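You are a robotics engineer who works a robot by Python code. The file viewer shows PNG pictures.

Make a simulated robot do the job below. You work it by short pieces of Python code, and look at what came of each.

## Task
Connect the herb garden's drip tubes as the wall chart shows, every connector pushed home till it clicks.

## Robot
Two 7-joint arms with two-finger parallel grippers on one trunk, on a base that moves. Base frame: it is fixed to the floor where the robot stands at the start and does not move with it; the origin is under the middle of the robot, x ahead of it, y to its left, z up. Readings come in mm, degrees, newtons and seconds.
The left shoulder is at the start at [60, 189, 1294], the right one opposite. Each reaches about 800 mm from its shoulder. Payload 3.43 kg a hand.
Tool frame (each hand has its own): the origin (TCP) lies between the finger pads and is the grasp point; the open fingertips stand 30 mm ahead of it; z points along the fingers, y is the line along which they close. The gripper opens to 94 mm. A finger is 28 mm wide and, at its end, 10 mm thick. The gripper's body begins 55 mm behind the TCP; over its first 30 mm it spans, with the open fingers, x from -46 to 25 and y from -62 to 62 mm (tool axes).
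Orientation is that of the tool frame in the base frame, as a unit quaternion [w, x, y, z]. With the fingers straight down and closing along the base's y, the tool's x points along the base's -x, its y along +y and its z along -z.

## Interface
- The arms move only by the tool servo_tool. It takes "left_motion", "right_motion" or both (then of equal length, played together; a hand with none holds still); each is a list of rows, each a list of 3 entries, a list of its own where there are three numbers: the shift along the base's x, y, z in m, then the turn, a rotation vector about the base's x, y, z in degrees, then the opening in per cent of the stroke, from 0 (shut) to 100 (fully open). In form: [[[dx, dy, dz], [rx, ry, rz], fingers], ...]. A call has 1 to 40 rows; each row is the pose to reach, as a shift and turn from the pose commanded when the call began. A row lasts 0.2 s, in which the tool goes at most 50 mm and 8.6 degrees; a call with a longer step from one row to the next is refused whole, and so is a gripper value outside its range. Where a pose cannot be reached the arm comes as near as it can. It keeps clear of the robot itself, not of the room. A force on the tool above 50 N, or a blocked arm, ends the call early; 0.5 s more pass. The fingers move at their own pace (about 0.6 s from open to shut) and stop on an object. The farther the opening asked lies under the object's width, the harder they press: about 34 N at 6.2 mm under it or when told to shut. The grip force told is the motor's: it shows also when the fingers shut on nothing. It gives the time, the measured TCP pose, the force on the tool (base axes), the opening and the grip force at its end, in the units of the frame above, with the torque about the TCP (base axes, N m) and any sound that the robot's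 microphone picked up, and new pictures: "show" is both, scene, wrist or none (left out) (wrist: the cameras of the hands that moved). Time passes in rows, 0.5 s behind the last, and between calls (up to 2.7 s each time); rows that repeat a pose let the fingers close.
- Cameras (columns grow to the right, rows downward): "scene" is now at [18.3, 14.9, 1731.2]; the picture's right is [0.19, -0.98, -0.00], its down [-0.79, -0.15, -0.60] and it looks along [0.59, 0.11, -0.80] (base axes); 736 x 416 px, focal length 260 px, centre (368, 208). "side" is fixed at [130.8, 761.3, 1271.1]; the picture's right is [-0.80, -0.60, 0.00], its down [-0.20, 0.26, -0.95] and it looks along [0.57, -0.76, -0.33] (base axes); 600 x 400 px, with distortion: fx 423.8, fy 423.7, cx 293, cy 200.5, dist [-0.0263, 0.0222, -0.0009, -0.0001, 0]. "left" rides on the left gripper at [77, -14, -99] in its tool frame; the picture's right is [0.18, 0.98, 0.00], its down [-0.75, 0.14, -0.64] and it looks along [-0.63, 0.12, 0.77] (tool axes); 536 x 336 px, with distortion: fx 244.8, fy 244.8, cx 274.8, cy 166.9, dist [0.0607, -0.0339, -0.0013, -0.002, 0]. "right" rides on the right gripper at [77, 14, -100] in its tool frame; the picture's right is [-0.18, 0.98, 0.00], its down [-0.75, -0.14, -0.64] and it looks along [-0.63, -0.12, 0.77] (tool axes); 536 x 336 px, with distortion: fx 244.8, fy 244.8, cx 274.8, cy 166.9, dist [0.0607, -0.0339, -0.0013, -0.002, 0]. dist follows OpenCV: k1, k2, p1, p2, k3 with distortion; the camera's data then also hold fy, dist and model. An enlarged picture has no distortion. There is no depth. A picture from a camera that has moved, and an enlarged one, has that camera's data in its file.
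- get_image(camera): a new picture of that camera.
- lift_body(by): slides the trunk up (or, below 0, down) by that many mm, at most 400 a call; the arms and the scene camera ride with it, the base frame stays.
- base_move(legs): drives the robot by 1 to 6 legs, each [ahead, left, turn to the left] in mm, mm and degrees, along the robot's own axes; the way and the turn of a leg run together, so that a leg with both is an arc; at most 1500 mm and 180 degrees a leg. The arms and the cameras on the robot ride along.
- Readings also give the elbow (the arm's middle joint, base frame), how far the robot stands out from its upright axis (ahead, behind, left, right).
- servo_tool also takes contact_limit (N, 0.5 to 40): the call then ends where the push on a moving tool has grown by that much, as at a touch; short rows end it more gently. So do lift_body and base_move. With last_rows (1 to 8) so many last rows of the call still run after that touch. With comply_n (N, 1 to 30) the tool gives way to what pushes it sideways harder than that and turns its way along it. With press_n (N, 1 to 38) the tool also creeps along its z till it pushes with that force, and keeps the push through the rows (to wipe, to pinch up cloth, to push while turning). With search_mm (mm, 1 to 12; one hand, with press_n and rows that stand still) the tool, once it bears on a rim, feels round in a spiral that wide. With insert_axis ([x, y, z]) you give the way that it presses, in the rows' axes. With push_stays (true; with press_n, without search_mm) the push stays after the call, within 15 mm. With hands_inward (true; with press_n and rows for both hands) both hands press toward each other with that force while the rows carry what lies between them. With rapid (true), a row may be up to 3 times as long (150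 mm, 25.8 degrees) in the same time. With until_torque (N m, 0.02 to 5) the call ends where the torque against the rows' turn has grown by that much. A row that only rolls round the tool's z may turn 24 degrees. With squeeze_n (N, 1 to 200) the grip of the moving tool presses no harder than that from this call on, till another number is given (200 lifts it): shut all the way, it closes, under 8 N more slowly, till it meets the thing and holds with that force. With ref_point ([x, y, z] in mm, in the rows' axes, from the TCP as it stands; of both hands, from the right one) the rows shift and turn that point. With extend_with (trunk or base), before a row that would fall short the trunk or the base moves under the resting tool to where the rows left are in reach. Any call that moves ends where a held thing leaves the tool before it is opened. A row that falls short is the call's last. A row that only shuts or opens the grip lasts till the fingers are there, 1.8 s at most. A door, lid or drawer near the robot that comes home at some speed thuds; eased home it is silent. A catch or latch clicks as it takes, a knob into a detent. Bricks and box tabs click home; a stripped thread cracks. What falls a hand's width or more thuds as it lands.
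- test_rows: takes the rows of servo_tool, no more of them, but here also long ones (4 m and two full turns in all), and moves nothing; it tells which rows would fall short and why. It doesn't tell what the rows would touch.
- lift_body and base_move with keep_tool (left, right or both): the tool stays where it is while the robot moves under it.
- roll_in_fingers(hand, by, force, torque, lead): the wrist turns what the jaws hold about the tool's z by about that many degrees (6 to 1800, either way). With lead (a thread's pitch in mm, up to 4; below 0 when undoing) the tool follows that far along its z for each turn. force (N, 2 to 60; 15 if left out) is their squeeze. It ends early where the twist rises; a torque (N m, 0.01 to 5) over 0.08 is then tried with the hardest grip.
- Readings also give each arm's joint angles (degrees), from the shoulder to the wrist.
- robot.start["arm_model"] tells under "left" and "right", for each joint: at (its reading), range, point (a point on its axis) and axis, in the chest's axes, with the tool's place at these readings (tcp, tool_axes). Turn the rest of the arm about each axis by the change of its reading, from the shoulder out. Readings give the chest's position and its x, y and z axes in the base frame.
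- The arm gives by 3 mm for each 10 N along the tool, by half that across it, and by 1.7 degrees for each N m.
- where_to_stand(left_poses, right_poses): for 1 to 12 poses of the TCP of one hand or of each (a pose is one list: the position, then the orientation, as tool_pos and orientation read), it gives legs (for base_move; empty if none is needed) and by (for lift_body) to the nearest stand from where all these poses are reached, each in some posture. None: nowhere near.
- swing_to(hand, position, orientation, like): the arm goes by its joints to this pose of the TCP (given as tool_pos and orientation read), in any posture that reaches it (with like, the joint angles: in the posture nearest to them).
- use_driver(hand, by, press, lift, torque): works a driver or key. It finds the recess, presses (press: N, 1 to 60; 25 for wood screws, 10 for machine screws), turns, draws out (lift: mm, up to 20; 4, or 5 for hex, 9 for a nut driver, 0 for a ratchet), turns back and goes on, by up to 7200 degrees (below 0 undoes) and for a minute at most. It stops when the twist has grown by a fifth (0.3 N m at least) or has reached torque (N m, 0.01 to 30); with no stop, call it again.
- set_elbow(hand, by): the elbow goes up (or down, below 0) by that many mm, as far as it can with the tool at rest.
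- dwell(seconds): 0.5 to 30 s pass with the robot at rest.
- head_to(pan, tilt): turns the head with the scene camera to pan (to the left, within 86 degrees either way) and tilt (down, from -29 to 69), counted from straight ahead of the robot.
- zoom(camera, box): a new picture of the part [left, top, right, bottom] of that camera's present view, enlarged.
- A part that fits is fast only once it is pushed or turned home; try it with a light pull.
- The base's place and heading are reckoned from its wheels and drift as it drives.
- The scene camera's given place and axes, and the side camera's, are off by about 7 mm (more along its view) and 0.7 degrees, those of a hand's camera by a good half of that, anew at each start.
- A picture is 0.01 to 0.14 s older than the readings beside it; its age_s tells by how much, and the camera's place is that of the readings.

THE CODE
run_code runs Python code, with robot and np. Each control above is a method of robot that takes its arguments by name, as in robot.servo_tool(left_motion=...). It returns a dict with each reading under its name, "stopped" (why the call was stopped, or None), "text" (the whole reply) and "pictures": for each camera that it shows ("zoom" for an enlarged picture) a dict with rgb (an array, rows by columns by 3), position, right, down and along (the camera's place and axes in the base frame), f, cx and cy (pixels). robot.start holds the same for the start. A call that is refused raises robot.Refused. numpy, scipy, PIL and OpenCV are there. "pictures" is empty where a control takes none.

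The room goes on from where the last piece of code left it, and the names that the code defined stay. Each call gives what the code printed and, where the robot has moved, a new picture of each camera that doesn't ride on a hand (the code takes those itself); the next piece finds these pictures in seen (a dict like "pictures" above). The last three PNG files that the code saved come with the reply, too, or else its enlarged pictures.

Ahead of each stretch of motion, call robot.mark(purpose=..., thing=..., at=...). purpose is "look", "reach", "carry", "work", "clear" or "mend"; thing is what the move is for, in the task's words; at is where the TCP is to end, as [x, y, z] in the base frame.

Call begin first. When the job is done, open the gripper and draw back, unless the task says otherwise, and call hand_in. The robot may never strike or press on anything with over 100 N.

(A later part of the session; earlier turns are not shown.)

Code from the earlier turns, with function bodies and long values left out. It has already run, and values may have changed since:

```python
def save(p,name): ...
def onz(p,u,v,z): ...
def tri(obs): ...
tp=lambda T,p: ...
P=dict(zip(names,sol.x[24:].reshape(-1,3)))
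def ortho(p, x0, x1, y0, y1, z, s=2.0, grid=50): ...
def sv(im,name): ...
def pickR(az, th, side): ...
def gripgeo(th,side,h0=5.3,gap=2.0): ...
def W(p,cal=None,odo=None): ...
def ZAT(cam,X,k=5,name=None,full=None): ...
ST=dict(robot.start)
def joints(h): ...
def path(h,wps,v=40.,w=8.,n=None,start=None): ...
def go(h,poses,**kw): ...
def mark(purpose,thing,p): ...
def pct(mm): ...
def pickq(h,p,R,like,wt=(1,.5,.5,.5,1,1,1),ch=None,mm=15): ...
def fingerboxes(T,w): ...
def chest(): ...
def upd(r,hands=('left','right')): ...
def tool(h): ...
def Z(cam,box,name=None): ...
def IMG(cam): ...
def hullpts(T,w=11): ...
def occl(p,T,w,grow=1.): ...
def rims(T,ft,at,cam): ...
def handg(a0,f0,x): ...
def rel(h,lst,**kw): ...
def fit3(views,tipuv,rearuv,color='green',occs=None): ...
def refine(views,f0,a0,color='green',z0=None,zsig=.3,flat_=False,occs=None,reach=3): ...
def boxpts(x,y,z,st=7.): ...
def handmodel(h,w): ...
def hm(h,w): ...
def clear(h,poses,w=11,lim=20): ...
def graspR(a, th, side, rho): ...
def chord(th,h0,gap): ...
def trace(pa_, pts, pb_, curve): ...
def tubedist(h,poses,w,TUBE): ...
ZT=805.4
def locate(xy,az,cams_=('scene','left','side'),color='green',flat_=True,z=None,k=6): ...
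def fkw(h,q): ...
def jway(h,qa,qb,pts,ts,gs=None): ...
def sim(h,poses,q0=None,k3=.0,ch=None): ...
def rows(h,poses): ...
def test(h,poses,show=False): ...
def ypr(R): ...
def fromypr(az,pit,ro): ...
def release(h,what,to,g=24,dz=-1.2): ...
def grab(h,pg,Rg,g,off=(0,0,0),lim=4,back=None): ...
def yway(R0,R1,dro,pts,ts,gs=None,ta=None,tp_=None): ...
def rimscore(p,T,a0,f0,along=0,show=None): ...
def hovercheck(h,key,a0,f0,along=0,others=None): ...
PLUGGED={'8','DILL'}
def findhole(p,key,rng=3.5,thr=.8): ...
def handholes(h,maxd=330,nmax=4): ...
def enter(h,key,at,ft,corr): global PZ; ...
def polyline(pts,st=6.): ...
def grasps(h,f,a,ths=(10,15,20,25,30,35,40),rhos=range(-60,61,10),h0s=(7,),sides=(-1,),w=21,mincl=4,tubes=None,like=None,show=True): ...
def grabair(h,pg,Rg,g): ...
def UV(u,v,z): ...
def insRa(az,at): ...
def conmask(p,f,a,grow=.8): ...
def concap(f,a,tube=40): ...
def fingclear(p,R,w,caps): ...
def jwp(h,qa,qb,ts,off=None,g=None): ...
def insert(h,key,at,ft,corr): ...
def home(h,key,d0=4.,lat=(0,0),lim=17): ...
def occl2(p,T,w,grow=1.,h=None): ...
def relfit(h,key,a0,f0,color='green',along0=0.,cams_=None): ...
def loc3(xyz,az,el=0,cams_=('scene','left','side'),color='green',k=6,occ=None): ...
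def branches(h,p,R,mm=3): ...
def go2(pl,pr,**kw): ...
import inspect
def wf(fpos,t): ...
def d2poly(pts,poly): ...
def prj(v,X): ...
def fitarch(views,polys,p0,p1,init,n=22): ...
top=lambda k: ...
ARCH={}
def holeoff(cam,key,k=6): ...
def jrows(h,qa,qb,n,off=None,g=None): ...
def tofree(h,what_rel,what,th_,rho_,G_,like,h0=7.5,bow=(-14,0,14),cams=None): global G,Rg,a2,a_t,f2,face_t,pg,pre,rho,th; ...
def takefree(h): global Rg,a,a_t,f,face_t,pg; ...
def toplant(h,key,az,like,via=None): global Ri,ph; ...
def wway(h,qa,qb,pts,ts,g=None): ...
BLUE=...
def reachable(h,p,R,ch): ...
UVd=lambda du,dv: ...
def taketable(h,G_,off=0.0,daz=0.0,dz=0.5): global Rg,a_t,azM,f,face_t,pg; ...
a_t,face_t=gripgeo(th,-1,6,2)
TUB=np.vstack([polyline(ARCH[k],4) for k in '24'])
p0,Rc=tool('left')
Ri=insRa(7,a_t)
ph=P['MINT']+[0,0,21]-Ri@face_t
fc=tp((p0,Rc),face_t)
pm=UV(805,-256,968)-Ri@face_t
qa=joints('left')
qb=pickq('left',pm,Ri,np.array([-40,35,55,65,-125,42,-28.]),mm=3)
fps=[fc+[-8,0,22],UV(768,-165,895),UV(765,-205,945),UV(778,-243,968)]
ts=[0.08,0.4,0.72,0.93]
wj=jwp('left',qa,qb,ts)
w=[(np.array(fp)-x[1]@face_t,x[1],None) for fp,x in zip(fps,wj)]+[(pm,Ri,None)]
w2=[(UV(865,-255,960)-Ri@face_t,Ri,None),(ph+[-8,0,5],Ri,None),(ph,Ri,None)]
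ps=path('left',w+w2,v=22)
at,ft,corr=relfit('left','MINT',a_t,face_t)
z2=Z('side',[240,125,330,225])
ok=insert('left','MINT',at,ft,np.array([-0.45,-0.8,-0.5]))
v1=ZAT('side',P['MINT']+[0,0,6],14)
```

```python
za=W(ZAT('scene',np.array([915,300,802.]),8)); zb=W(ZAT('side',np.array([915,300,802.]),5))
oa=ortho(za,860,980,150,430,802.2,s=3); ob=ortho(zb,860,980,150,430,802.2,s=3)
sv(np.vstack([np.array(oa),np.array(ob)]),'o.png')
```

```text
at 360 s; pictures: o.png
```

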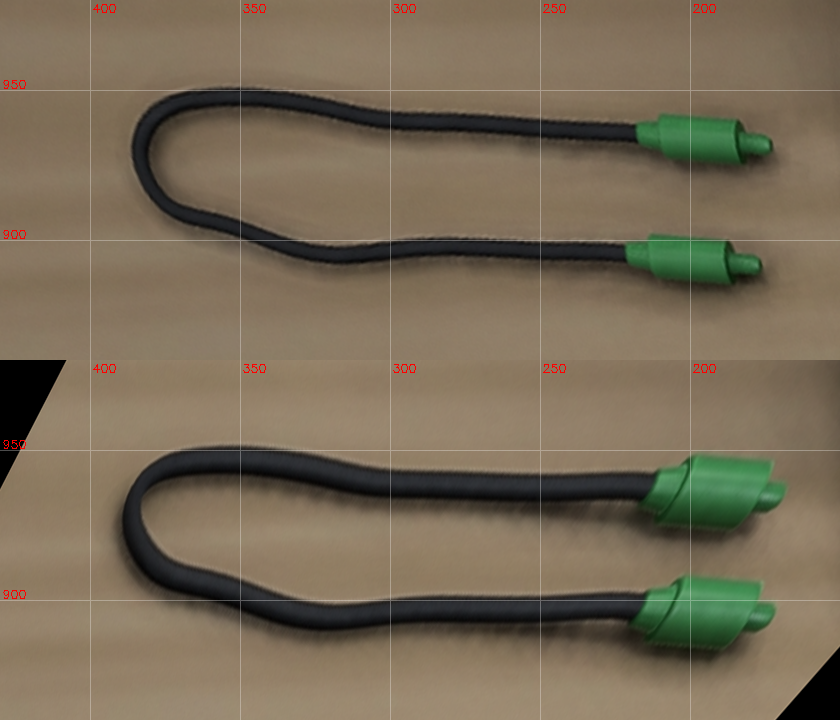

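```python
hp=hullpts((np.zeros(3),np.eye(3)),11)
print(type(hp), {k:np.array(v).shape for k,v in hp.items()} if isinstance(hp,dict) else [np.array(x).shape for x in hp])
fb=fingerboxes
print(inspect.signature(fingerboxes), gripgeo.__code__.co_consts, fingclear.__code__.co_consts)
for (x,y,az) in ((908,371,55),(911,375,45),(916,381,35)):
  for pit in (30,35,40,45):
    R_=fromypr(az,pit,180); c_t=np.array([-11.5,0,37.5]); p_=np.array([x,y,802.5])-R_@c_t
    row=[]
    for dz in (-150,-200,-250):
        b=branches('left',p_-[0,0,dz],R_); row.append(b[-1] if b else None)
    print(x,y,az,pit,row,clear('left',[(p_,R_,None)],12,30))
```

```text
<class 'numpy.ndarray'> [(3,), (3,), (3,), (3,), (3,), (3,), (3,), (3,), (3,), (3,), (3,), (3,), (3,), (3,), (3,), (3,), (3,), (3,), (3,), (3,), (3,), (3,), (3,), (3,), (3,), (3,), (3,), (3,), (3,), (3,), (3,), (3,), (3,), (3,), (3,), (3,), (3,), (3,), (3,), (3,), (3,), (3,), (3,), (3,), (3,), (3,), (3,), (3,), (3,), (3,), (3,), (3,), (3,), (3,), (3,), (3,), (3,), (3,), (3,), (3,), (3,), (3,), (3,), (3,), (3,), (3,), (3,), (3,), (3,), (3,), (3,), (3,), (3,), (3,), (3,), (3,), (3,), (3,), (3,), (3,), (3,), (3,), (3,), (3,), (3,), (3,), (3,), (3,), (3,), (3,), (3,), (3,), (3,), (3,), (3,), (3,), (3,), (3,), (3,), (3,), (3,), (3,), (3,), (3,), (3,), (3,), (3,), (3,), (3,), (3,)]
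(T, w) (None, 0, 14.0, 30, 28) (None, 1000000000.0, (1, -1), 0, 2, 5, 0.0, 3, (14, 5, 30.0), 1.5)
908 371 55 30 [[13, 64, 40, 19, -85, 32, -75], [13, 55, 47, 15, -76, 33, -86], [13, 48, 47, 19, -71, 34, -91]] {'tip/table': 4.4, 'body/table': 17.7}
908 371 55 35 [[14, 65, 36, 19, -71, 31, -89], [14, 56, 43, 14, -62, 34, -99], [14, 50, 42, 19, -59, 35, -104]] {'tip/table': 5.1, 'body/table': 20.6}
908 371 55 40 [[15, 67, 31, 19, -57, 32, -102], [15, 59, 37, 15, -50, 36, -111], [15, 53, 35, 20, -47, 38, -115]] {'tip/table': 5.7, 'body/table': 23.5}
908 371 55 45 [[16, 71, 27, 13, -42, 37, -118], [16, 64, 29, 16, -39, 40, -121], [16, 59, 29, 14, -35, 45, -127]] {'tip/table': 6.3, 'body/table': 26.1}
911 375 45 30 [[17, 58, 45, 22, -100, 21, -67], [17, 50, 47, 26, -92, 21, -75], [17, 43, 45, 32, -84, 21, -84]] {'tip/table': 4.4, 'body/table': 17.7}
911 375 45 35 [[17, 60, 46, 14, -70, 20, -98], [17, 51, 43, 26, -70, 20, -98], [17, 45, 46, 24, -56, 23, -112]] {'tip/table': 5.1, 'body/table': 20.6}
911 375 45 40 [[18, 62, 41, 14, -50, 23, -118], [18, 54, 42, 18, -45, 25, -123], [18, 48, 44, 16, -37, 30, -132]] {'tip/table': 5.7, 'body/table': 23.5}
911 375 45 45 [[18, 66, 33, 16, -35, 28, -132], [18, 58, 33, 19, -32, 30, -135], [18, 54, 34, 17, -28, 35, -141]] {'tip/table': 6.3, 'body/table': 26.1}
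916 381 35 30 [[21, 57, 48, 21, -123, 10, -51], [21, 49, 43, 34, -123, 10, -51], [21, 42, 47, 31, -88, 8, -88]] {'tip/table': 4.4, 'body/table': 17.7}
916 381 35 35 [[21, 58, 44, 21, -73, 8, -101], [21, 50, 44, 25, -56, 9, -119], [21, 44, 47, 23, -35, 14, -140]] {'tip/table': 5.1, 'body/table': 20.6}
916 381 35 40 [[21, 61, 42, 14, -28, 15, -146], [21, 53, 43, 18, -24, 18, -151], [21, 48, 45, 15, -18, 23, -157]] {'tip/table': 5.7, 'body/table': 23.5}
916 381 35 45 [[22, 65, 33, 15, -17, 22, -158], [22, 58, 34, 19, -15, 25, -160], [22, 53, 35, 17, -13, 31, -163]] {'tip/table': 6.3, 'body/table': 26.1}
at 360 s; pictures: none, as the robot has not moved
```

```python
DZ=-170
pr0,Rr0=tool('right')
for d in (60,120,170): print(d,branches('right',pr0+[0,0,d],Rr0))
Rp=fromypr(45,38,180); ct=np.array([-14,0,30.]); XB=np.array([910.5,375.5,800.4]); pp=XB-Rp@ct
G=17
pe=pp+[-6,-6,35-DZ]
p0,Rc=tool('left'); p1=p0-Rc[:,2]*30; p2=p0-Rc[:,2]*120+[0,0,-12]
qa=pickq('left',p2,Rc,joints('left'),mm=3); qb=pickq('left',pe,Rp,np.array([17,50,45,28,-60,20,-108.]),mm=3); print(qa,qb,p2,pe)
pts=np.array([(748,-130,1015),(738,-30,1022),(755,90,1030),(795,205,1036),(850,305,1035),pe]); ts=[0.14,0.32,0.52,0.72,0.89,1]
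wm=wway('left',qa,qb,pts,ts,pct(G)); wm[-1]=(pe,Rp,pct(G))
w=[(p1,Rc,pct(G)),(p2,Rc,pct(G))]+wm
ps=path('left',w,v=36); ok=test('left',ps,True)
ALL=np.vstack([TUB,BLUE,polyline([top('1'),UV(860,-120,950),UV(890,-110,1010),UV(870,-180,1045),UV(880,-235,1030)],4)])
print(clear('left',ps,G),[round(float(tubedist('left',[x],18,ALL))) for x in ps],[ypr(x[1]).round(0).tolist() for x in wm])
```

```text
60 [[10, 5, 40, 99, 40, -19, 152], [10, 5, 40, 99, -140, 19, -28]]
120 [[10, -4, 42, 94, 76, -13, 114], [10, -4, 42, 94, -104, 13, -66]]
170 [[10, -7, 38, 92, 116, -14, 74], [10, -7, 38, 92, -64, 14, -106]]
[ -44.22   29.63   83.37   25.   -106.95   44.6   -44.12] [  17.62   52.47   39.35   26.68  -57.69   21.41 -109.51] [ 788.7  -201.28  988.58] [ 893.88  358.88 1034.9 ]
22 rows; min margin 7 min |j6| 18 err 0.0 end [ 18.  60.  13.  54. -79.  18. -87.]
[ -36.   56.   54.   24. -111.   38.  -47.]
[ -42.   39.   64.   39. -114.   45.  -37.]
[ -44.   26.   64.   58. -109.   46.  -39.]
[ -38.   17.   59.   76. -105.   42.  -46.]
[ -30.   16.   52.   86. -100.   38.  -53.]
[-20.  17.  46.  90. -97.  35. -58.]
[-10.  22.  38.  90. -92.  32. -66.]
[ -1.  27.  32.  87. -89.  28. -72.]
[  6.  35.  26.  80. -84.  25. -78.]
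[ 13.  46.  20.  70. -80.  22. -84.]
[ 17.  57.  15.  57. -80.  19. -86.]
every row is in reach
{'tip/blocks': 9.9} [16, 24, 56, 83, 99, 107, 114, 121, 133, 127, 112, 106, 111, 113, 115, 126, 139, 151, 166, 181, 195, 202] [[15.0, 33.0, -169.0], [29.0, 42.0, -161.0], [44.0, 47.0, -160.0], [50.0, 48.0, -166.0], [48.0, 44.0, -174.0], [45.0, 38.0, 180.0]]
at 360 s; pictures: scene, side
```

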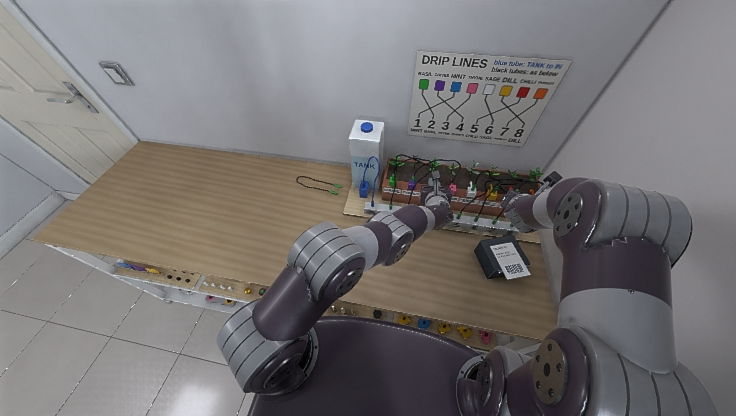

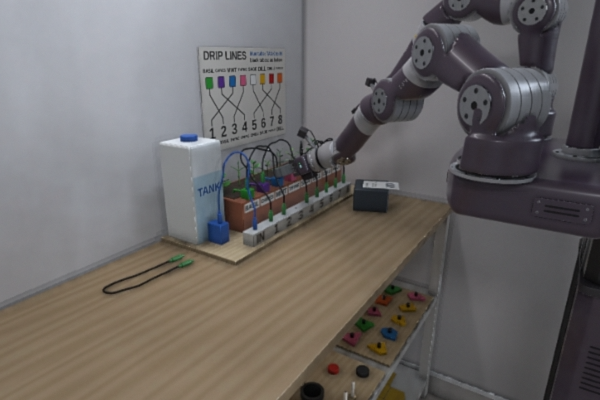

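```python
release('left','black tube',p1,g=G)
mark('reach','last black tube, by its bend, to pull it into reach',pp)
r=go('left',path('left',w,v=36))
zq=Z('scene',[355,140,495,230]); save(zq,'s1.png')
print(clear('left',[(tool('left')[0]+[0,0,d],tool('left')[1],None) for d in (0,-85,-170)],G,40))
r=upd(robot.lift_body(by=DZ,keep_tool='right'))
print(r['stopped'],tool('left')[0],tool('right')[0],joints('left'),joints('right'),chest())
zl=ZAT('left',XB,3); save(zl,'l.png')
```

```text
t 361.3 pos [ 898.02 -186.24  953.38]  F [1.4, 0.5, 0.1] M [0.02, 0.01, 0.04] w 17.4 grip 0.0 q [ -35.   62.   52.   18. -109.   37.  -50.] chest z 1204.9 stopped None ["left joints allow a turn about the tool's z of: [140.0, -230.0]"]
t 366.9 pos [ 894.82  357.33 1036.9 ] err [ 0.94 -1.55  2.  ] 0.2deg F [-0.4, 0.1, -0.5] M [-0.02, 0.0, -0.02] w 17.4 grip 0.0 q [  18.   53.   31.   38.  -66.   20. -100.] chest z 1200.6 stopped None ["left joints allow a turn about the tool's z of: [90.0, -300.0]"]
{'tip/table': 37.7}
None [895.07 357.41 987.4 ] [ 795.03 -426.06 1066.53] [  17.4   54.5   34.9   32.6  -66.3   19.7 -100.1] [  10.1   -3.    59.6   85.9 -136.9   18.5  -31.3] [ 236.17 -149.15 1169.29    4.34]
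at 370 s; pictures: scene, side, s1.png, l.png
```

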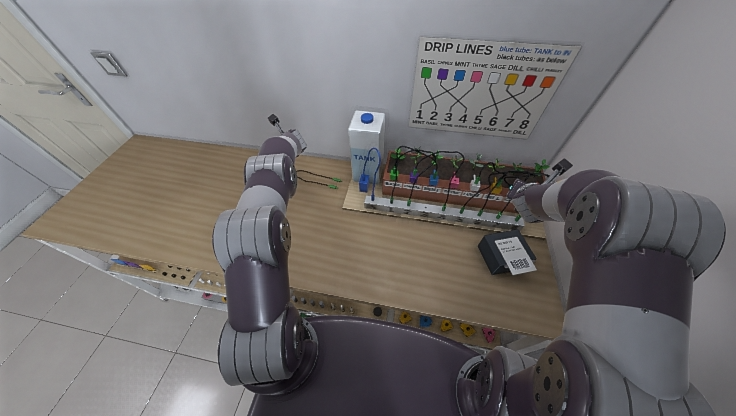

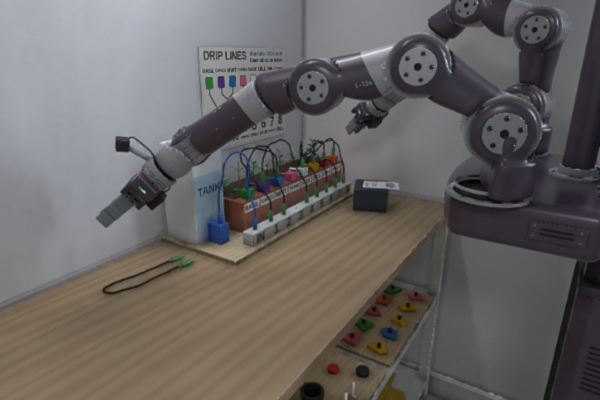

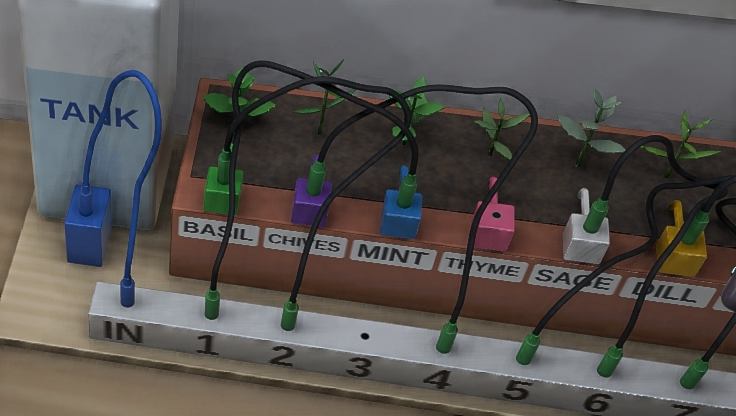

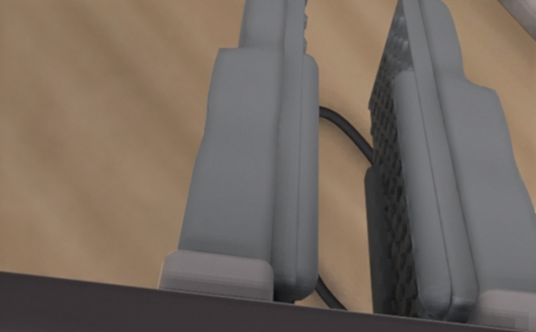

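```python
print(r['text'][:2500])
```

```text
clock: 369.9
left_tool_pos: [890.0, 362.1, 986.8]
left_orientation: [-0.166, 0.83, 0.344, 0.406]
left_ft_force: [0.1, 0.5, 0.5]
left_moment: [-0.02, 0.0, 0.0]
left_width: 17.4
left_finger_force: 0.1
left_joint angles: [17.4, 54.5, 34.9, 32.6, -66.3, 19.7, -100.1]
left_elbow: [542.4, 156.4, 1227.6]
right_tool_pos: [791.7, -421.7, 1065.2]
right_orientation: [0.08, 0.882, -0.169, 0.433]
right_ft_force: [-0.6, 0.2, 0.8]
right_moment: [0.02, 0.0, 0.01]
right_width: 18.0
right_finger_force: 0.0
right_joint angles: [10.1, -3.0, 59.6, 85.9, -136.9, 18.5, -31.3]
right_elbow: [446.6, -344.4, 1386.8]
right hand out of reach, approached as far as the arm can: row 1
trunk travel left (down, up): [-741.0, 249.0]
robot x, y, heading: [232.3, -148.2, 4.4]
stands out: [733.0, 259.0, 490.0, 350.0]
chest position: [233.0, -146.7, 1168.0]
chest axes: [[0.997, 0.0778, -0.0021], [-0.0778, 0.997, -0.0004], [0.0021, 0.0005, 1.0]]
head pan, tilt: [11.0, 53.3]
at 370 s; pictures: none, as the robot has not moved
```

```python
pr0,Rr0=tool('right'); d=pp[2]+36-tool('left')[0][2]
TUBR=np.vstack([polyline(ARCH[k],4) for k in '678']+[polyline([top('5'),UV(850,-380,930),UV(890,-430,955)],4)])
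c=clear('right',[(pr0+[0,0,d],Rr0,None)],18,80); td=tubedist('right',[(pr0+[0,0,d*t],Rr0,None) for t in (0.3,0.6,1)],18,TUBR); print(d,c,td)
if min(c.values())>20 and td>15:
    r=upd(robot.lift_body(by=float(round(d))))
    print(r['stopped'],tool('left')[0],tool('right')[0],joints('left'),joints('right'),chest())
    zl=ZAT('left',XB,3); save(zl,'l.png'); z2=ZAT('side',XB+[0,0,15],6); save(z2,'s2.png')
```

```text
-121.49552635442035 {'tip/printer': 44.5, 'tip/manifold': 76.7, 'body/printer': 61.3} 76.02454358117132
None [894.71 357.51 865.86] [ 795.12 -425.41  944.64] [  17.5   54.8   35.6   31.4  -65.9   19.7 -100.6] [  10.    -3.3   60.9   84.9 -136.8   18.5  -31.3] [ 236.17 -149.14 1048.3     4.34]
at 372 s; pictures: scene, side, l.png, s2.png
```

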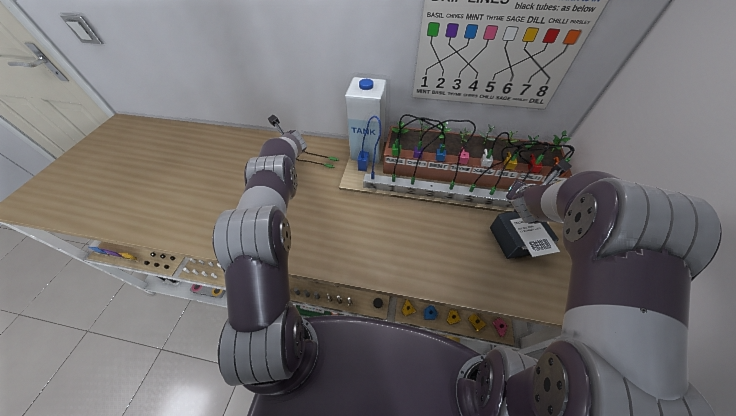

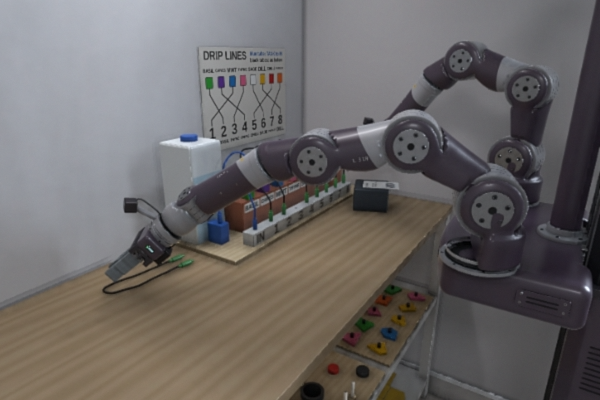

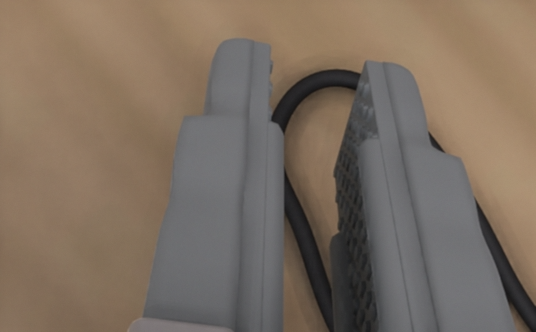

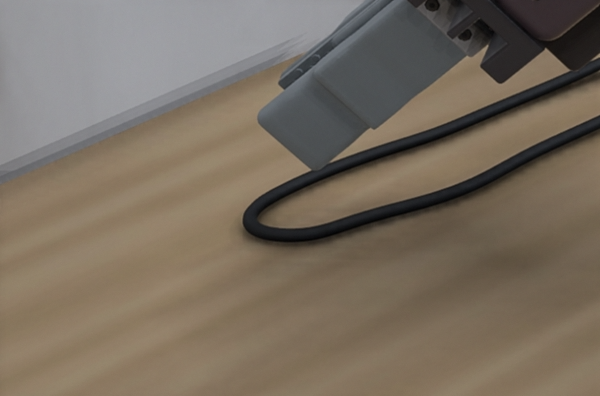

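```python
wl_=W(zl); zd=W(z2)
print([onz(wl_,u,v,802.2).round(1).tolist() for u,v in ((308,260),(291,205),(281,112),(298,88),(330,77))])
print([onz(zd,u,v,802.2).round(1).tolist() for u,v in ((340,225),(300,234),(265,232),(250,217),(262,200))])
XB=np.array([909.5,374.0,800.3]); Rp=fromypr(47,38,180); pp=XB-Rp@ct
def drag(t):
    X=XB+(np.array([640,318,800.3])-XB)*t+[0,0,1.0+7*min(1,t*6)]
    R_=fromypr(47+33*t,38+8*t,180); return (X-R_@ct,R_,None)
w=[(pp+[0,0,8],Rp,None),(pp,Rp,None)]+[drag(t) for t in (0.05,0.15,0.35,0.6,0.85,1)]
ps=path('left',w,v=24); test('left',ps,True); print(clear('left',ps,6,30))
```

```text
[[902.5, 349.3, 802.2], [908.1, 363.4, 802.2], [921.9, 385.0, 802.2], [930.0, 387.7, 802.2], [939.3, 385.0, 802.2]]
[[906.7, 366.4, 802.2], [912.5, 378.6, 802.2], [923.8, 385.5, 802.2], [937.8, 383.3, 802.2], [945.6, 374.2, 802.2]]
14 rows; min margin 18 min |j6| 20 err 0.0 end [ 16.  18.  52.  85. -92.  37. -37.]
[ 17.  59.  31.  33. -67.  20. -99.]
[ 17.  58.  33.  34. -75.  22. -88.]
[ 16.  46.  44.  43. -83.  26. -73.]
[ 16.  36.  49.  53. -88.  29. -62.]
[ 16.  29.  52.  63. -90.  32. -53.]
[ 16.  24.  53.  73. -91.  35. -45.]
[ 16.  19.  53.  82. -92.  37. -39.]
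every row is in reach
{'tip/table': 4.0, 'body/table': 20.9}
at 372 s; pictures: scene, side
```

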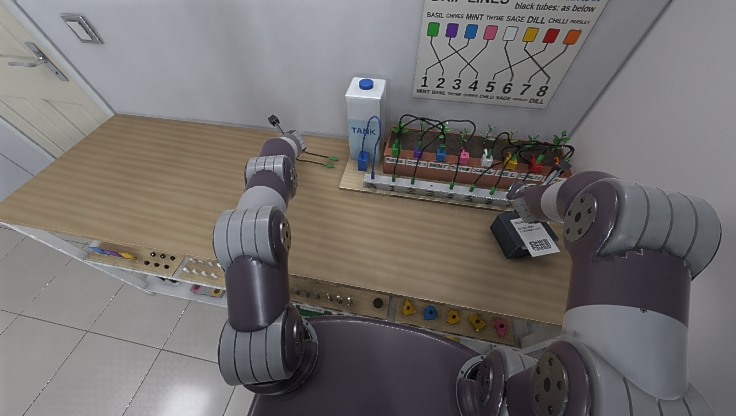

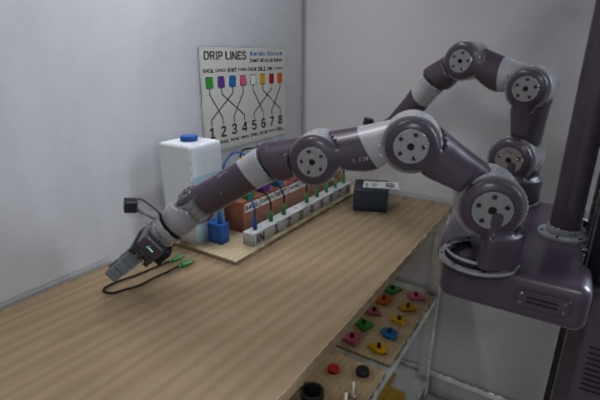

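```python
XB=np.array([912.0,374.5,799.9]); Rp=fromypr(50,38,180); pp=XB-Rp@ct
p0,Rc=tool('left'); g_=pct(17.4)
ps=path('left',[(pp+[0,0,14],Rp,g_),(pp+[0,0,5],Rp,g_)],v=10)+[(pp+[0,0,d],Rp,g_) for d in (2.5,1.0,-0.3,-1.0)]
r=go('left',ps,contact_limit=2.5)
print(tp(tool('left'),ct))
z2=ZAT('side',XB+[0,0,5],12); save(z2,'s2.png')
```

```text
t 374.6 pos [903.28 362.68 830.69] err [ 0.94 -0.31  2.28] 0.1deg F [0.9, 0.3, 1.3] M [0.01, -0.08, -0.02] w 17.4 grip 0.7 q [ 16.  67.  28.  25. -64.  25. -99.] chest z 1050.4 stopped stopped in row 9 (left hand): the force on the tool changed by as much as was asked; the commanded pose now lies on the row's line, as far along as the tool got ["left joints allow a turn about the tool's z of: [90.0, -280.0]", "stopped in row 9 (left hand): the force on the tool changed by as much as was asked; the commanded pose now lies on the row's line, as far along as the tool got"]
[912.9  374.2  801.17]
at 375 s; pictures: scene, side, s2.png
```

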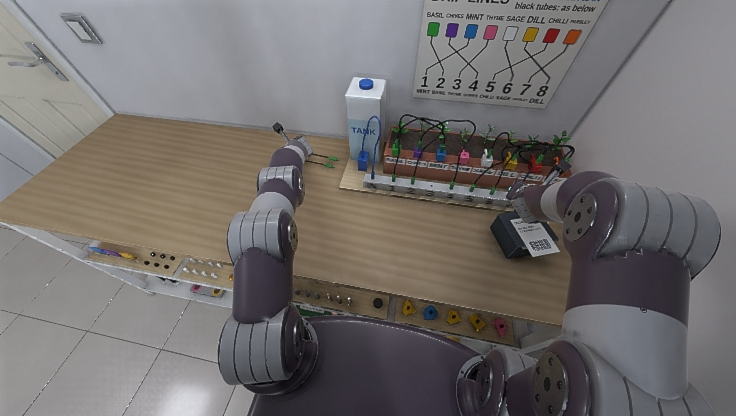

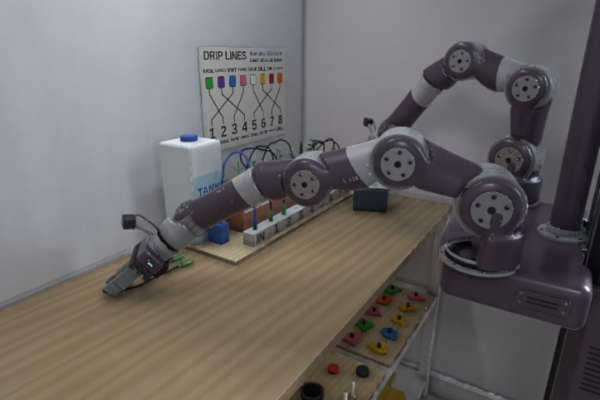

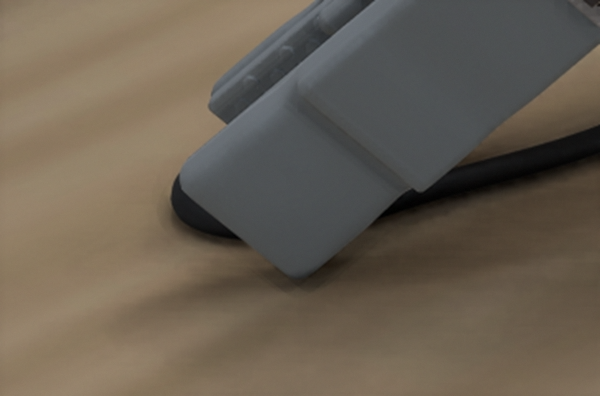

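```python
r=rel('left',[([0,0,0.3],0)])
wdt=ST['left_width']; print(wdt)
XB=tp(tool('left'),ct)
def drag(t):
    X=XB+(np.array([640,318,XB[2]])-XB)*t+[0,0,0.5+6*min(1,t*6)]
    R_=fromypr(50+32*t,38+8*t,180); return (X-R_@ct,R_,0)
if 1.0<wdt<6:
    ps=path('left',[drag(t) for t in (0.04,0.15,0.35,0.6,0.85,1)],v=22)
    mark('carry','last black tube, pulled into reach',ps[-1][0])
    r=go('left',ps)
z1=Z('scene',[230,130,380,250]); save(z1,'s1.png'); z2=Z('side',[120,230,300,370]); save(z2,'s2.png')
```

```text
t 375.2 pos [901.36 363.7  831.49]  F [-0.3, 0.6, 0.1] M [-0.03, -0.01, -0.01] w 3.6 grip 34.2 q [ 16.  67.  28.  25. -65.  25. -98.] chest z 1050.4 stopped None ["left joints allow a turn about the tool's z of: [90.0, -280.0]"]
3.6
t 378.5 pos [639.88 306.68 840.99] err [ 1.38 -0.65  1.21] 0.2deg F [0.3, 0.2, -0.2] M [0.0, 0.0, 0.01] w 3.6 grip 34.5 q [ 15.   3.  85.  54. -74.  40. -57.] chest z 1052.1 stopped None ["left joints allow a turn about the tool's z of: [140.0, -230.0]"]
at 380 s; pictures: scene, side, s1.png, s2.png
```

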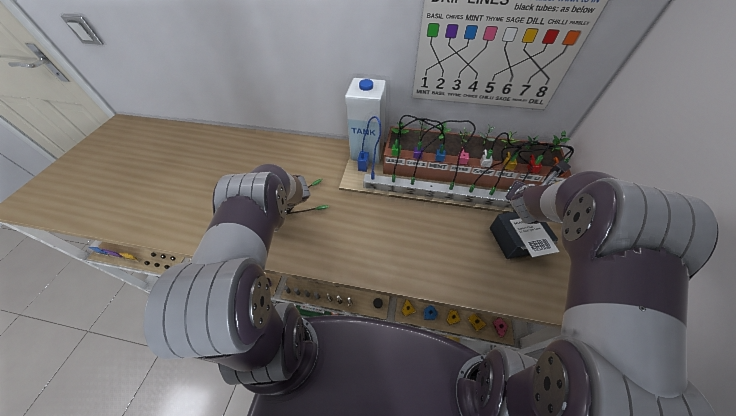

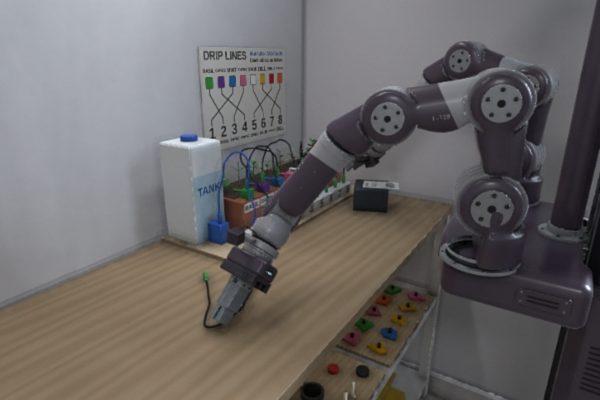

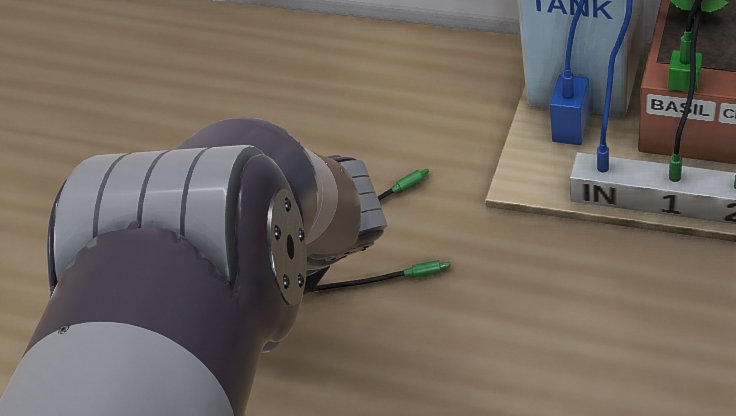

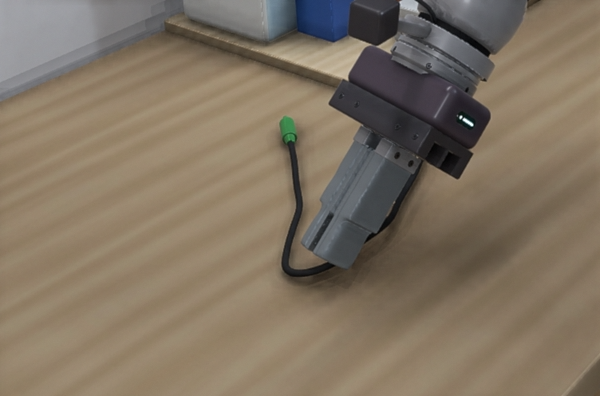

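```python
zs=W(z1)
t3=onz(zs,450,264,ZT); r3=onz(zs,404,273,ZT); d=t3-r3; az=np.degrees(np.arctan2(d[1],d[0])); mid=t3-d/np.linalg.norm(d)*23
print(mid,az)
f,a=locate(mid[:2],az,('scene',))[:2]; azM=np.degrees(np.arctan2(a[1],a[0])); f=np.array([f[0],f[1],ZT])
th=25; G=19
a_t,face_t=gripgeo(th,-1,5.2,2); Rg=pickR(azM,th,-1); pg=f-Rg@face_t; pre=pg+[0,0,35]
print(pg,joints('left'),branches('left',pre,Rg))
for az_ in (-30,-40,-50):
    Ri=insRa(az_,a_t); print(az_,branches('left',P['3']-Ri@face_t,Ri),branches('left',P['3']-Ri@face_t-[0,0,150],Ri))
```

```text
[704.06 155.24 805.4 ] -61.49570815371707
face [710.77 143.84 805.42] axis [ 0.48 -0.88  0.  ] az -61.5 el 0.1 shifts [[0.0, -0.0]] n [120] err 0.06
[697.71 167.89 833.31] [ 15.4   2.9  85.   54.5 -73.5  40.  -57.3] [[24, 22, 44, 72, -145, -48, 65], [24, 22, 44, 72, 35, 48, -115]]
-30 [[-21, 27, 56, 67, -21, -36, -169], [-21, 32, 46, 75, 161, 39, 10]] [[-21, 52, 79, 16, -22, -33, -167], [-21, 53, 68, 32, 161, 39, 10]]
-40 [[-16, 32, 48, 70, -42, -40, -158], [-16, 32, 48, 70, 138, 40, 22]] [[-16, 57, 60, 36, -40, -42, -161], [-16, 59, 53, 45, 142, 45, 16]]
-50 [[-12, 37, 44, 66, -61, -44, -148], [-12, 37, 44, 66, 119, 44, 32]] [[-12, 64, 46, 43, -56, -47, -155], [-12, 64, 46, 43, 124, 47, 25]]
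at 380 s; pictures: fit.png
```

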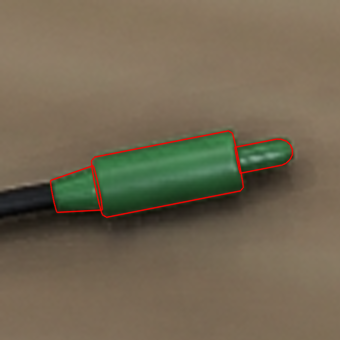

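```python
p0,Rc=tool('left'); p1=p0+[0,-6,22]
qa=pickq('left',p1,Rc,joints('left'),mm=3); pe=pre+[-3,6,14]; qb=pickq('left',pe,Rg,np.array([24,18,50,70,35,48,-115.]),mm=3); print(qa,qb)
ts=np.linspace(0,1,6)[1:]
pts=[p1+(pe-p1)*t+np.array([0,0,18])*np.sin(np.pi*t) for t in ts]
wm=wway('left',qa,qb,pts,ts,pct(G)); wm[-1]=(pe,Rg,pct(G))
w=[(p1,Rc,pct(G))]+wm+[(pre,Rg,pct(G))]
ps=path('left',w,v=26); ok=test('left',ps+[(pre-[0,0,18],Rg,pct(G)),(pg,Rg,pct(G))],True); print(clear('left',ps,G,30),[ypr(x[1]).round(0).tolist() for x in wm])
if ok:
    release('left','last black tube',p1,g=G,dz=-5)
    mark('reach','black tube for port 3',pg)
    r=go('left',path('left',w,v=26))
    z1=Z('scene',[230,130,380,250]); save(z1,'s1.png')
    f2,a2=locate(f[:2]-13*a[:2],azM,('scene','left','side'))[:2]
    print(f2-f,np.degrees(np.arctan2(a2[1],a2[0]))-azM)
```

```text
[ 14.51  -0.04  81.83  59.21 -71.21  41.01 -59.32] [  24.66   18.72   47.33   68.95   33.29   50.34 -113.3 ]
15 rows; min margin 9 min |j6| 37 err 0.0 end [  24.   34.   30.   82.   40.   41. -122.]
[ 15.   4.  78.  62. -74.  40. -56.]
[ 14.   9.  59.  74. -59.  39. -61.]
[ 15.  16.  42.  82. -36.  37. -73.]
[ 17.  21.  31.  85. -12.  38. -88.]
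[  20.   24.   27.   85.   10.   41. -102.]
[  24.   27.   27.   85.   29.   45. -113.]
[  24.   30.   28.   84.   37.   44. -118.]
[  24.   34.   30.   82.   40.   41. -122.]
every row is in reach
{'tip/table': 22.6} [[86.0, 56.0, 176.0], [87.0, 68.0, 169.0], [72.0, 82.0, 148.0], [-51.0, 80.0, 18.0], [-62.0, 65.0, 0.0]]
t 380.9 pos [639.45 305.9  835.18]  F [0.0, -0.2, 0.1] M [0.02, 0.02, 0.0] w 18.8 grip 0.0 q [ 15.   4.  85.  54. -74.  40. -56.] chest z 1052.1 stopped None ["left joints allow a turn about the tool's z of: [140.0, -230.0]"]
t 384.0 pos [697.14 168.11 867.23] err [-0.57  0.22 -1.08] 0.4deg F [-0.4, 0.4, -0.4] M [0.01, -0.02, 0.01] w 18.8 grip 0.0 q [  24.   15.   58.   60.   33.   51. -111.] chest z 1052.1 stopped None ["left joints allow a turn about the tool's z of: [60.0, -290.0]"]
face [709.68 139.83 805.43] axis [ 0.39 -0.92  0.  ] az -67.1 el 0.0 shifts [[-0.3, -0.4], [0.1, -0.1], [0.2, -0.1]] n [120, 106, 120] err 0.06
[-1.09 -4.02  0.03] -5.620828726065255
at 384 s; pictures: scene, side, s1.png, fit.png
```

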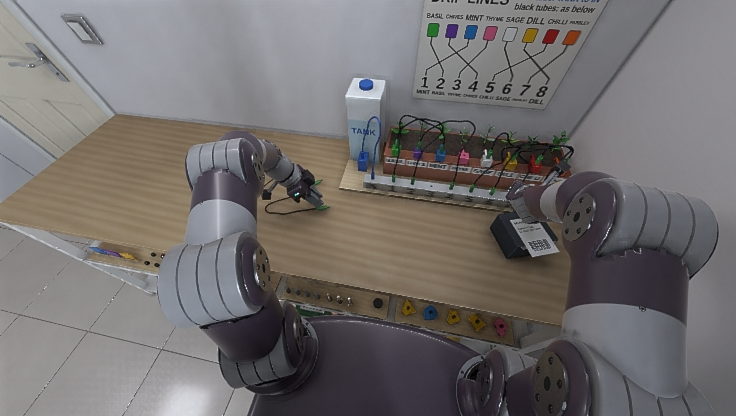

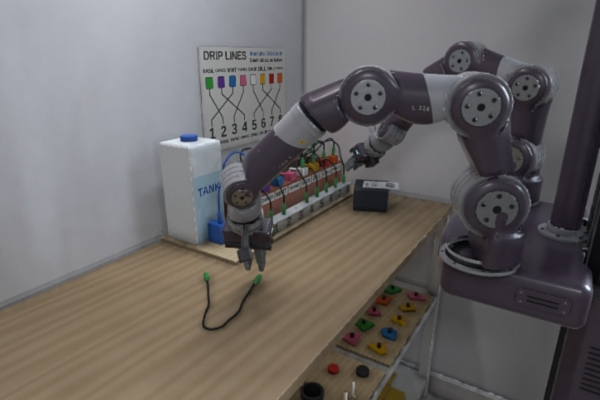

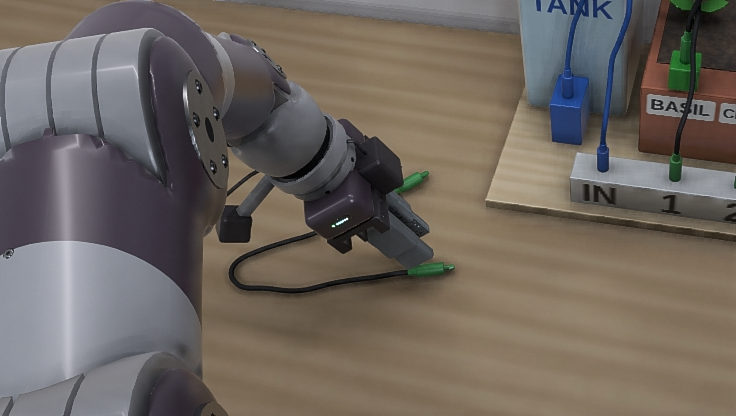

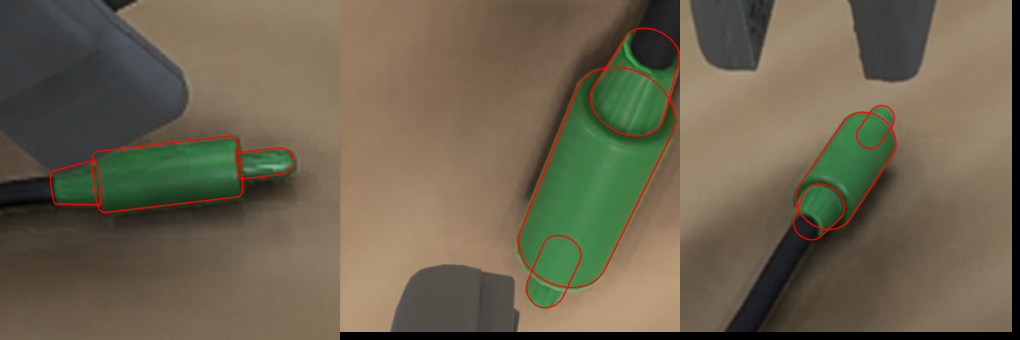

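```python
taketable('left',G)
wdt=ST['left_width']
if 9<wdt<12:
    Ri=insRa(-42,a_t); ph=P['3']+[0,0,21]-Ri@face_t
    mark('carry','black tube to port 3',ph)
    r=upd(robot.lift_body(by=148))
    print(r['stopped'],tool('left')[0],tool('right')[0],joints('left'),joints('right'),chest(),ST['left_width'])
    p0,R0_=tool('left'); q1=joints('left')
    pb=np.array([705,-128,1082.]); Rb=fromypr(-42,38,180); print(branches('left',pb,Rb))
    qb=pickq('left',pb,Rb,np.array([-15,5,43,105,-45,-33,-160.]),mm=3); print(qb)
    pts=np.array([(690,160,1035),(676,125,1085),(668,65,1108),(672,-5,1108),(686,-72,1098),pb])
    wm=wway('left',q1,qb,pts,[0.14,0.32,0.52,0.7,0.86,1.0]); wm[-1]=(pb,Rb,None)
    ps=path('left',wm,v=24); ok=test('left',ps,True); print([ypr(x[1]).round(0).tolist() for x in wm])
```

```text
t 386.8 pos [699.55 165.94 833.66] err [ 0.5   0.9  -0.14] 0.4deg F [0.3, -0.3, -0.2] M [0.01, 0.0, 0.02] w 10.4 grip 34.3 q [  24.   23.   56.   58.   34.   50. -119.] chest z 1055.2 stopped None ["left joints allow a turn about the tool's z of: [50.0, -300.0]"]
rim fit [[153.9, 0.7, 0.0], [153.6, 0.6, -0.5], [153.5, 0.6, 0.0]]
[-0.91  0.    0.42] [-12.76   0.    37.39] [-0.91  0.    0.42] [-13.01   0.    36.86]
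None [698.89 164.81 982.51] [ 794.22 -425.09 1093.55] [  23.4   24.6   50.5   63.8   34.6   48.7 -120. ] [  10.    -3.1   60.5   85.3 -136.8   18.6  -31.3] [ 236.16 -149.14 1200.3     4.34] 10.4
[[-16, 5, 46, 103, -50, -31, -154], [-16, 5, 46, 103, 130, 31, 26]]
[ -16.14    7.64   40.82  106.04  -48.59  -31.91 -155.81]
22 rows; min margin 6 min |j6| 0 err 0.1 end [ -16.    6.   43.  105.  -49.  -32. -155.]
[  23.   24.   47.   68.   33.   46. -122.]
[  19.   16.   43.   79.   26.   38. -125.]
[  15.    9.   41.   89.   20.   31. -130.]
[  10.    3.   39.   98.   12.   23. -133.]
[   6.   -2.   37.  106.    6.   15. -138.]
[   1.   -5.   35.  113.   -3.    7. -140.]
[  -4.   -7.   37.  116.  -19.   -0. -134.]
[  -8.  -11.   44.  114.  -25.   -6. -140.]
[ -12.   -8.   42.  115.  -30.  -14. -146.]
[ -15.   -3.   43.  112.  -38.  -21. -151.]
[ -16.    4.   43.  106.  -47.  -30. -154.]
every row is in reach
[[-38.0, 74.0, 47.0], [4.0, 69.0, 116.0], [5.0, 58.0, 149.0], [-10.0, 50.0, 165.0], [-27.0, 44.0, 174.0], [-42.0, 38.0, 180.0]]
at 389 s; pictures: scene, side, z1.png
```

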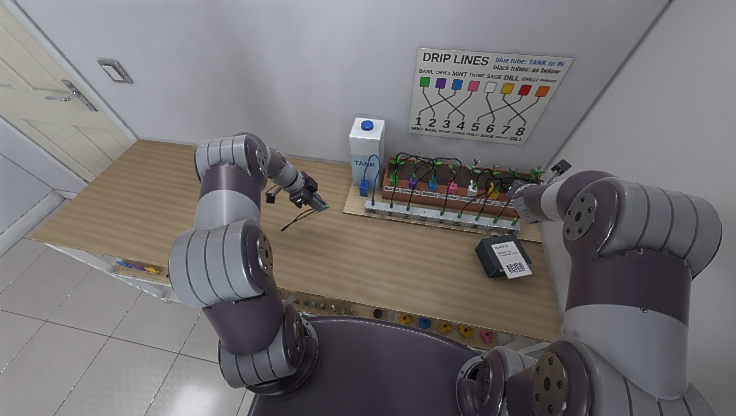

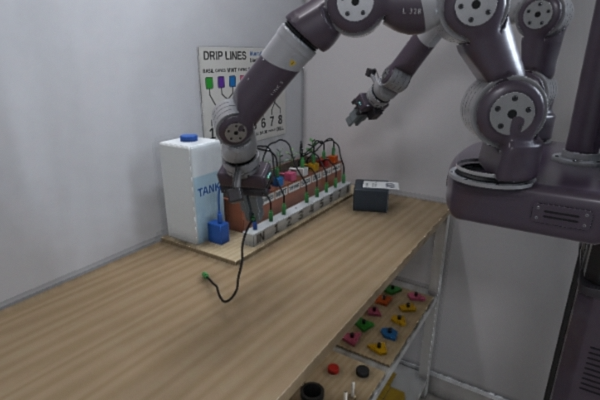

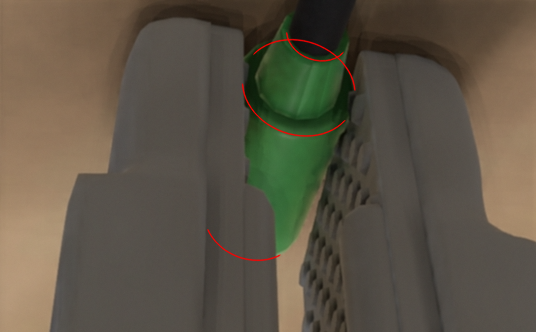

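```python
pb=np.array([684,-135,1092.]); Rb=fromypr(-42,38,180)
qb=pickq('left',pb,Rb,np.array([-15,5,43,105,-45,-33,-160.]),mm=3); print(qb)
pts=np.array([(690,160,1038),(676,125,1090),(665,65,1114),(664,-5,1116),(672,-75,1108),pb])
wm=wway('left',q1,qb,pts,[0.14,0.32,0.52,0.7,0.86,1.0]); wm[-1]=(pb,Rb,None)
ps=path('left',wm,v=22,w=7); ok=test('left',ps)
if ok:
    r=go('left',ps)
```

```text
[ -18.33    2.7    42.15  109.65  -45.56  -31.22 -157.04]
25 rows; min margin 4 min |j6| 1 err 0.1 end [ -18.    4.   41.  111.  -45.  -32. -158.]
every row is in reach
t 395.4 pos [ 685.22 -134.15 1090.79] err [ 1.22  0.85 -1.21] 0.3deg F [-0.4, -0.1, -0.1] M [0.04, 0.03, 0.02] w 10.4 grip 34.0 q [ -18.   -0.   48.  106.  -46.  -31. -156.] chest z 1206.6 stopped None ["left joints allow a turn about the tool's z of: [30.0, -330.0]"]
at 397 s; pictures: scene, side
```

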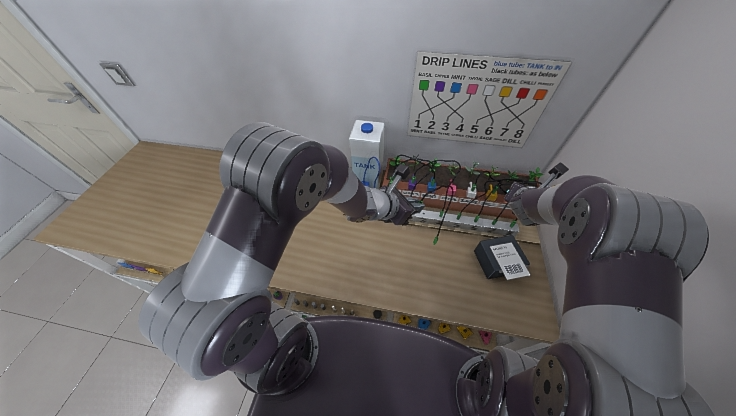

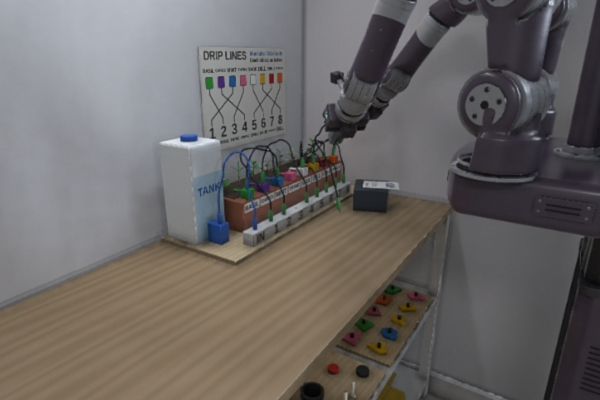

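```python
z2=Z('side',[230,120,380,270]); z1=Z('scene',[380,150,500,255]); zl=IMG('left'); save(z2,'s.png'); save(zl,'l.png'); save(z1,'s1.png')
```

```text
at 397 s; pictures: s.png, l.png, s1.png
```

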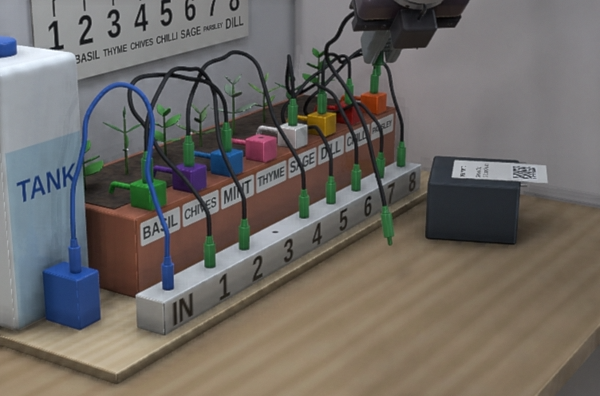

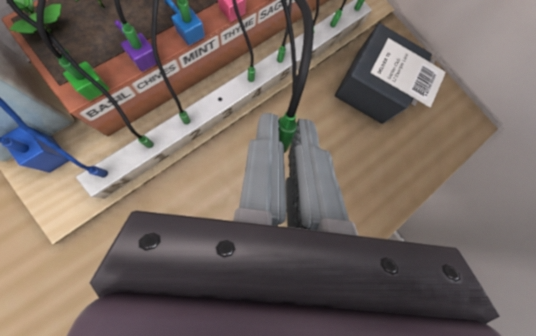

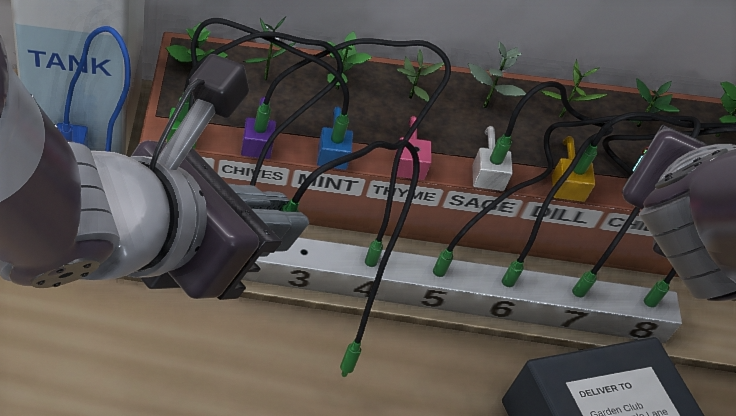

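```python
tp_=tri([(W(z1),344,376),(W(z2),390,245)]); print(tp_)
off=tp_[0]-tool('left')[0]; land=np.array([752,-232,800.])-off; print(land)
w1=[(land+[0,0,6],fromypr(-42,38,180),None),(land+[14,-2,-28],fromypr(-42,37,180),None),(np.array([765,-158,975.]),fromypr(-42,32,180),None)]
w2=[(np.array([805,-160,932.]),fromypr(-42,27,180),None),(ph+[-5,0,9],Ri,None),(ph,Ri,None)]
ps=path('left',w1+w2,v=20)
ok=test('left',path('left',w1+w2+[(ph-[0,0,24],Ri,None)],v=20)); print(ph,[round(float(tubedist('left',[x],12,TUB))) for x in ps])
```

```text
(array([ 728.6 , -230.43,  842.53]), [0.4, 0.4])
[ 708.62 -135.72 1048.26]
15 rows; min margin 6 min |j6| 30 err 0.0 end [ -15.   62.   46.   50.  -40.  -47. -164.]
every row is in reach
[ 827.   -158.86  895.3 ] [172, 159, 147, 138, 127, 111, 96, 81, 67, 52, 37, 28, 22, 19]
at 397 s; pictures: scene, side
```

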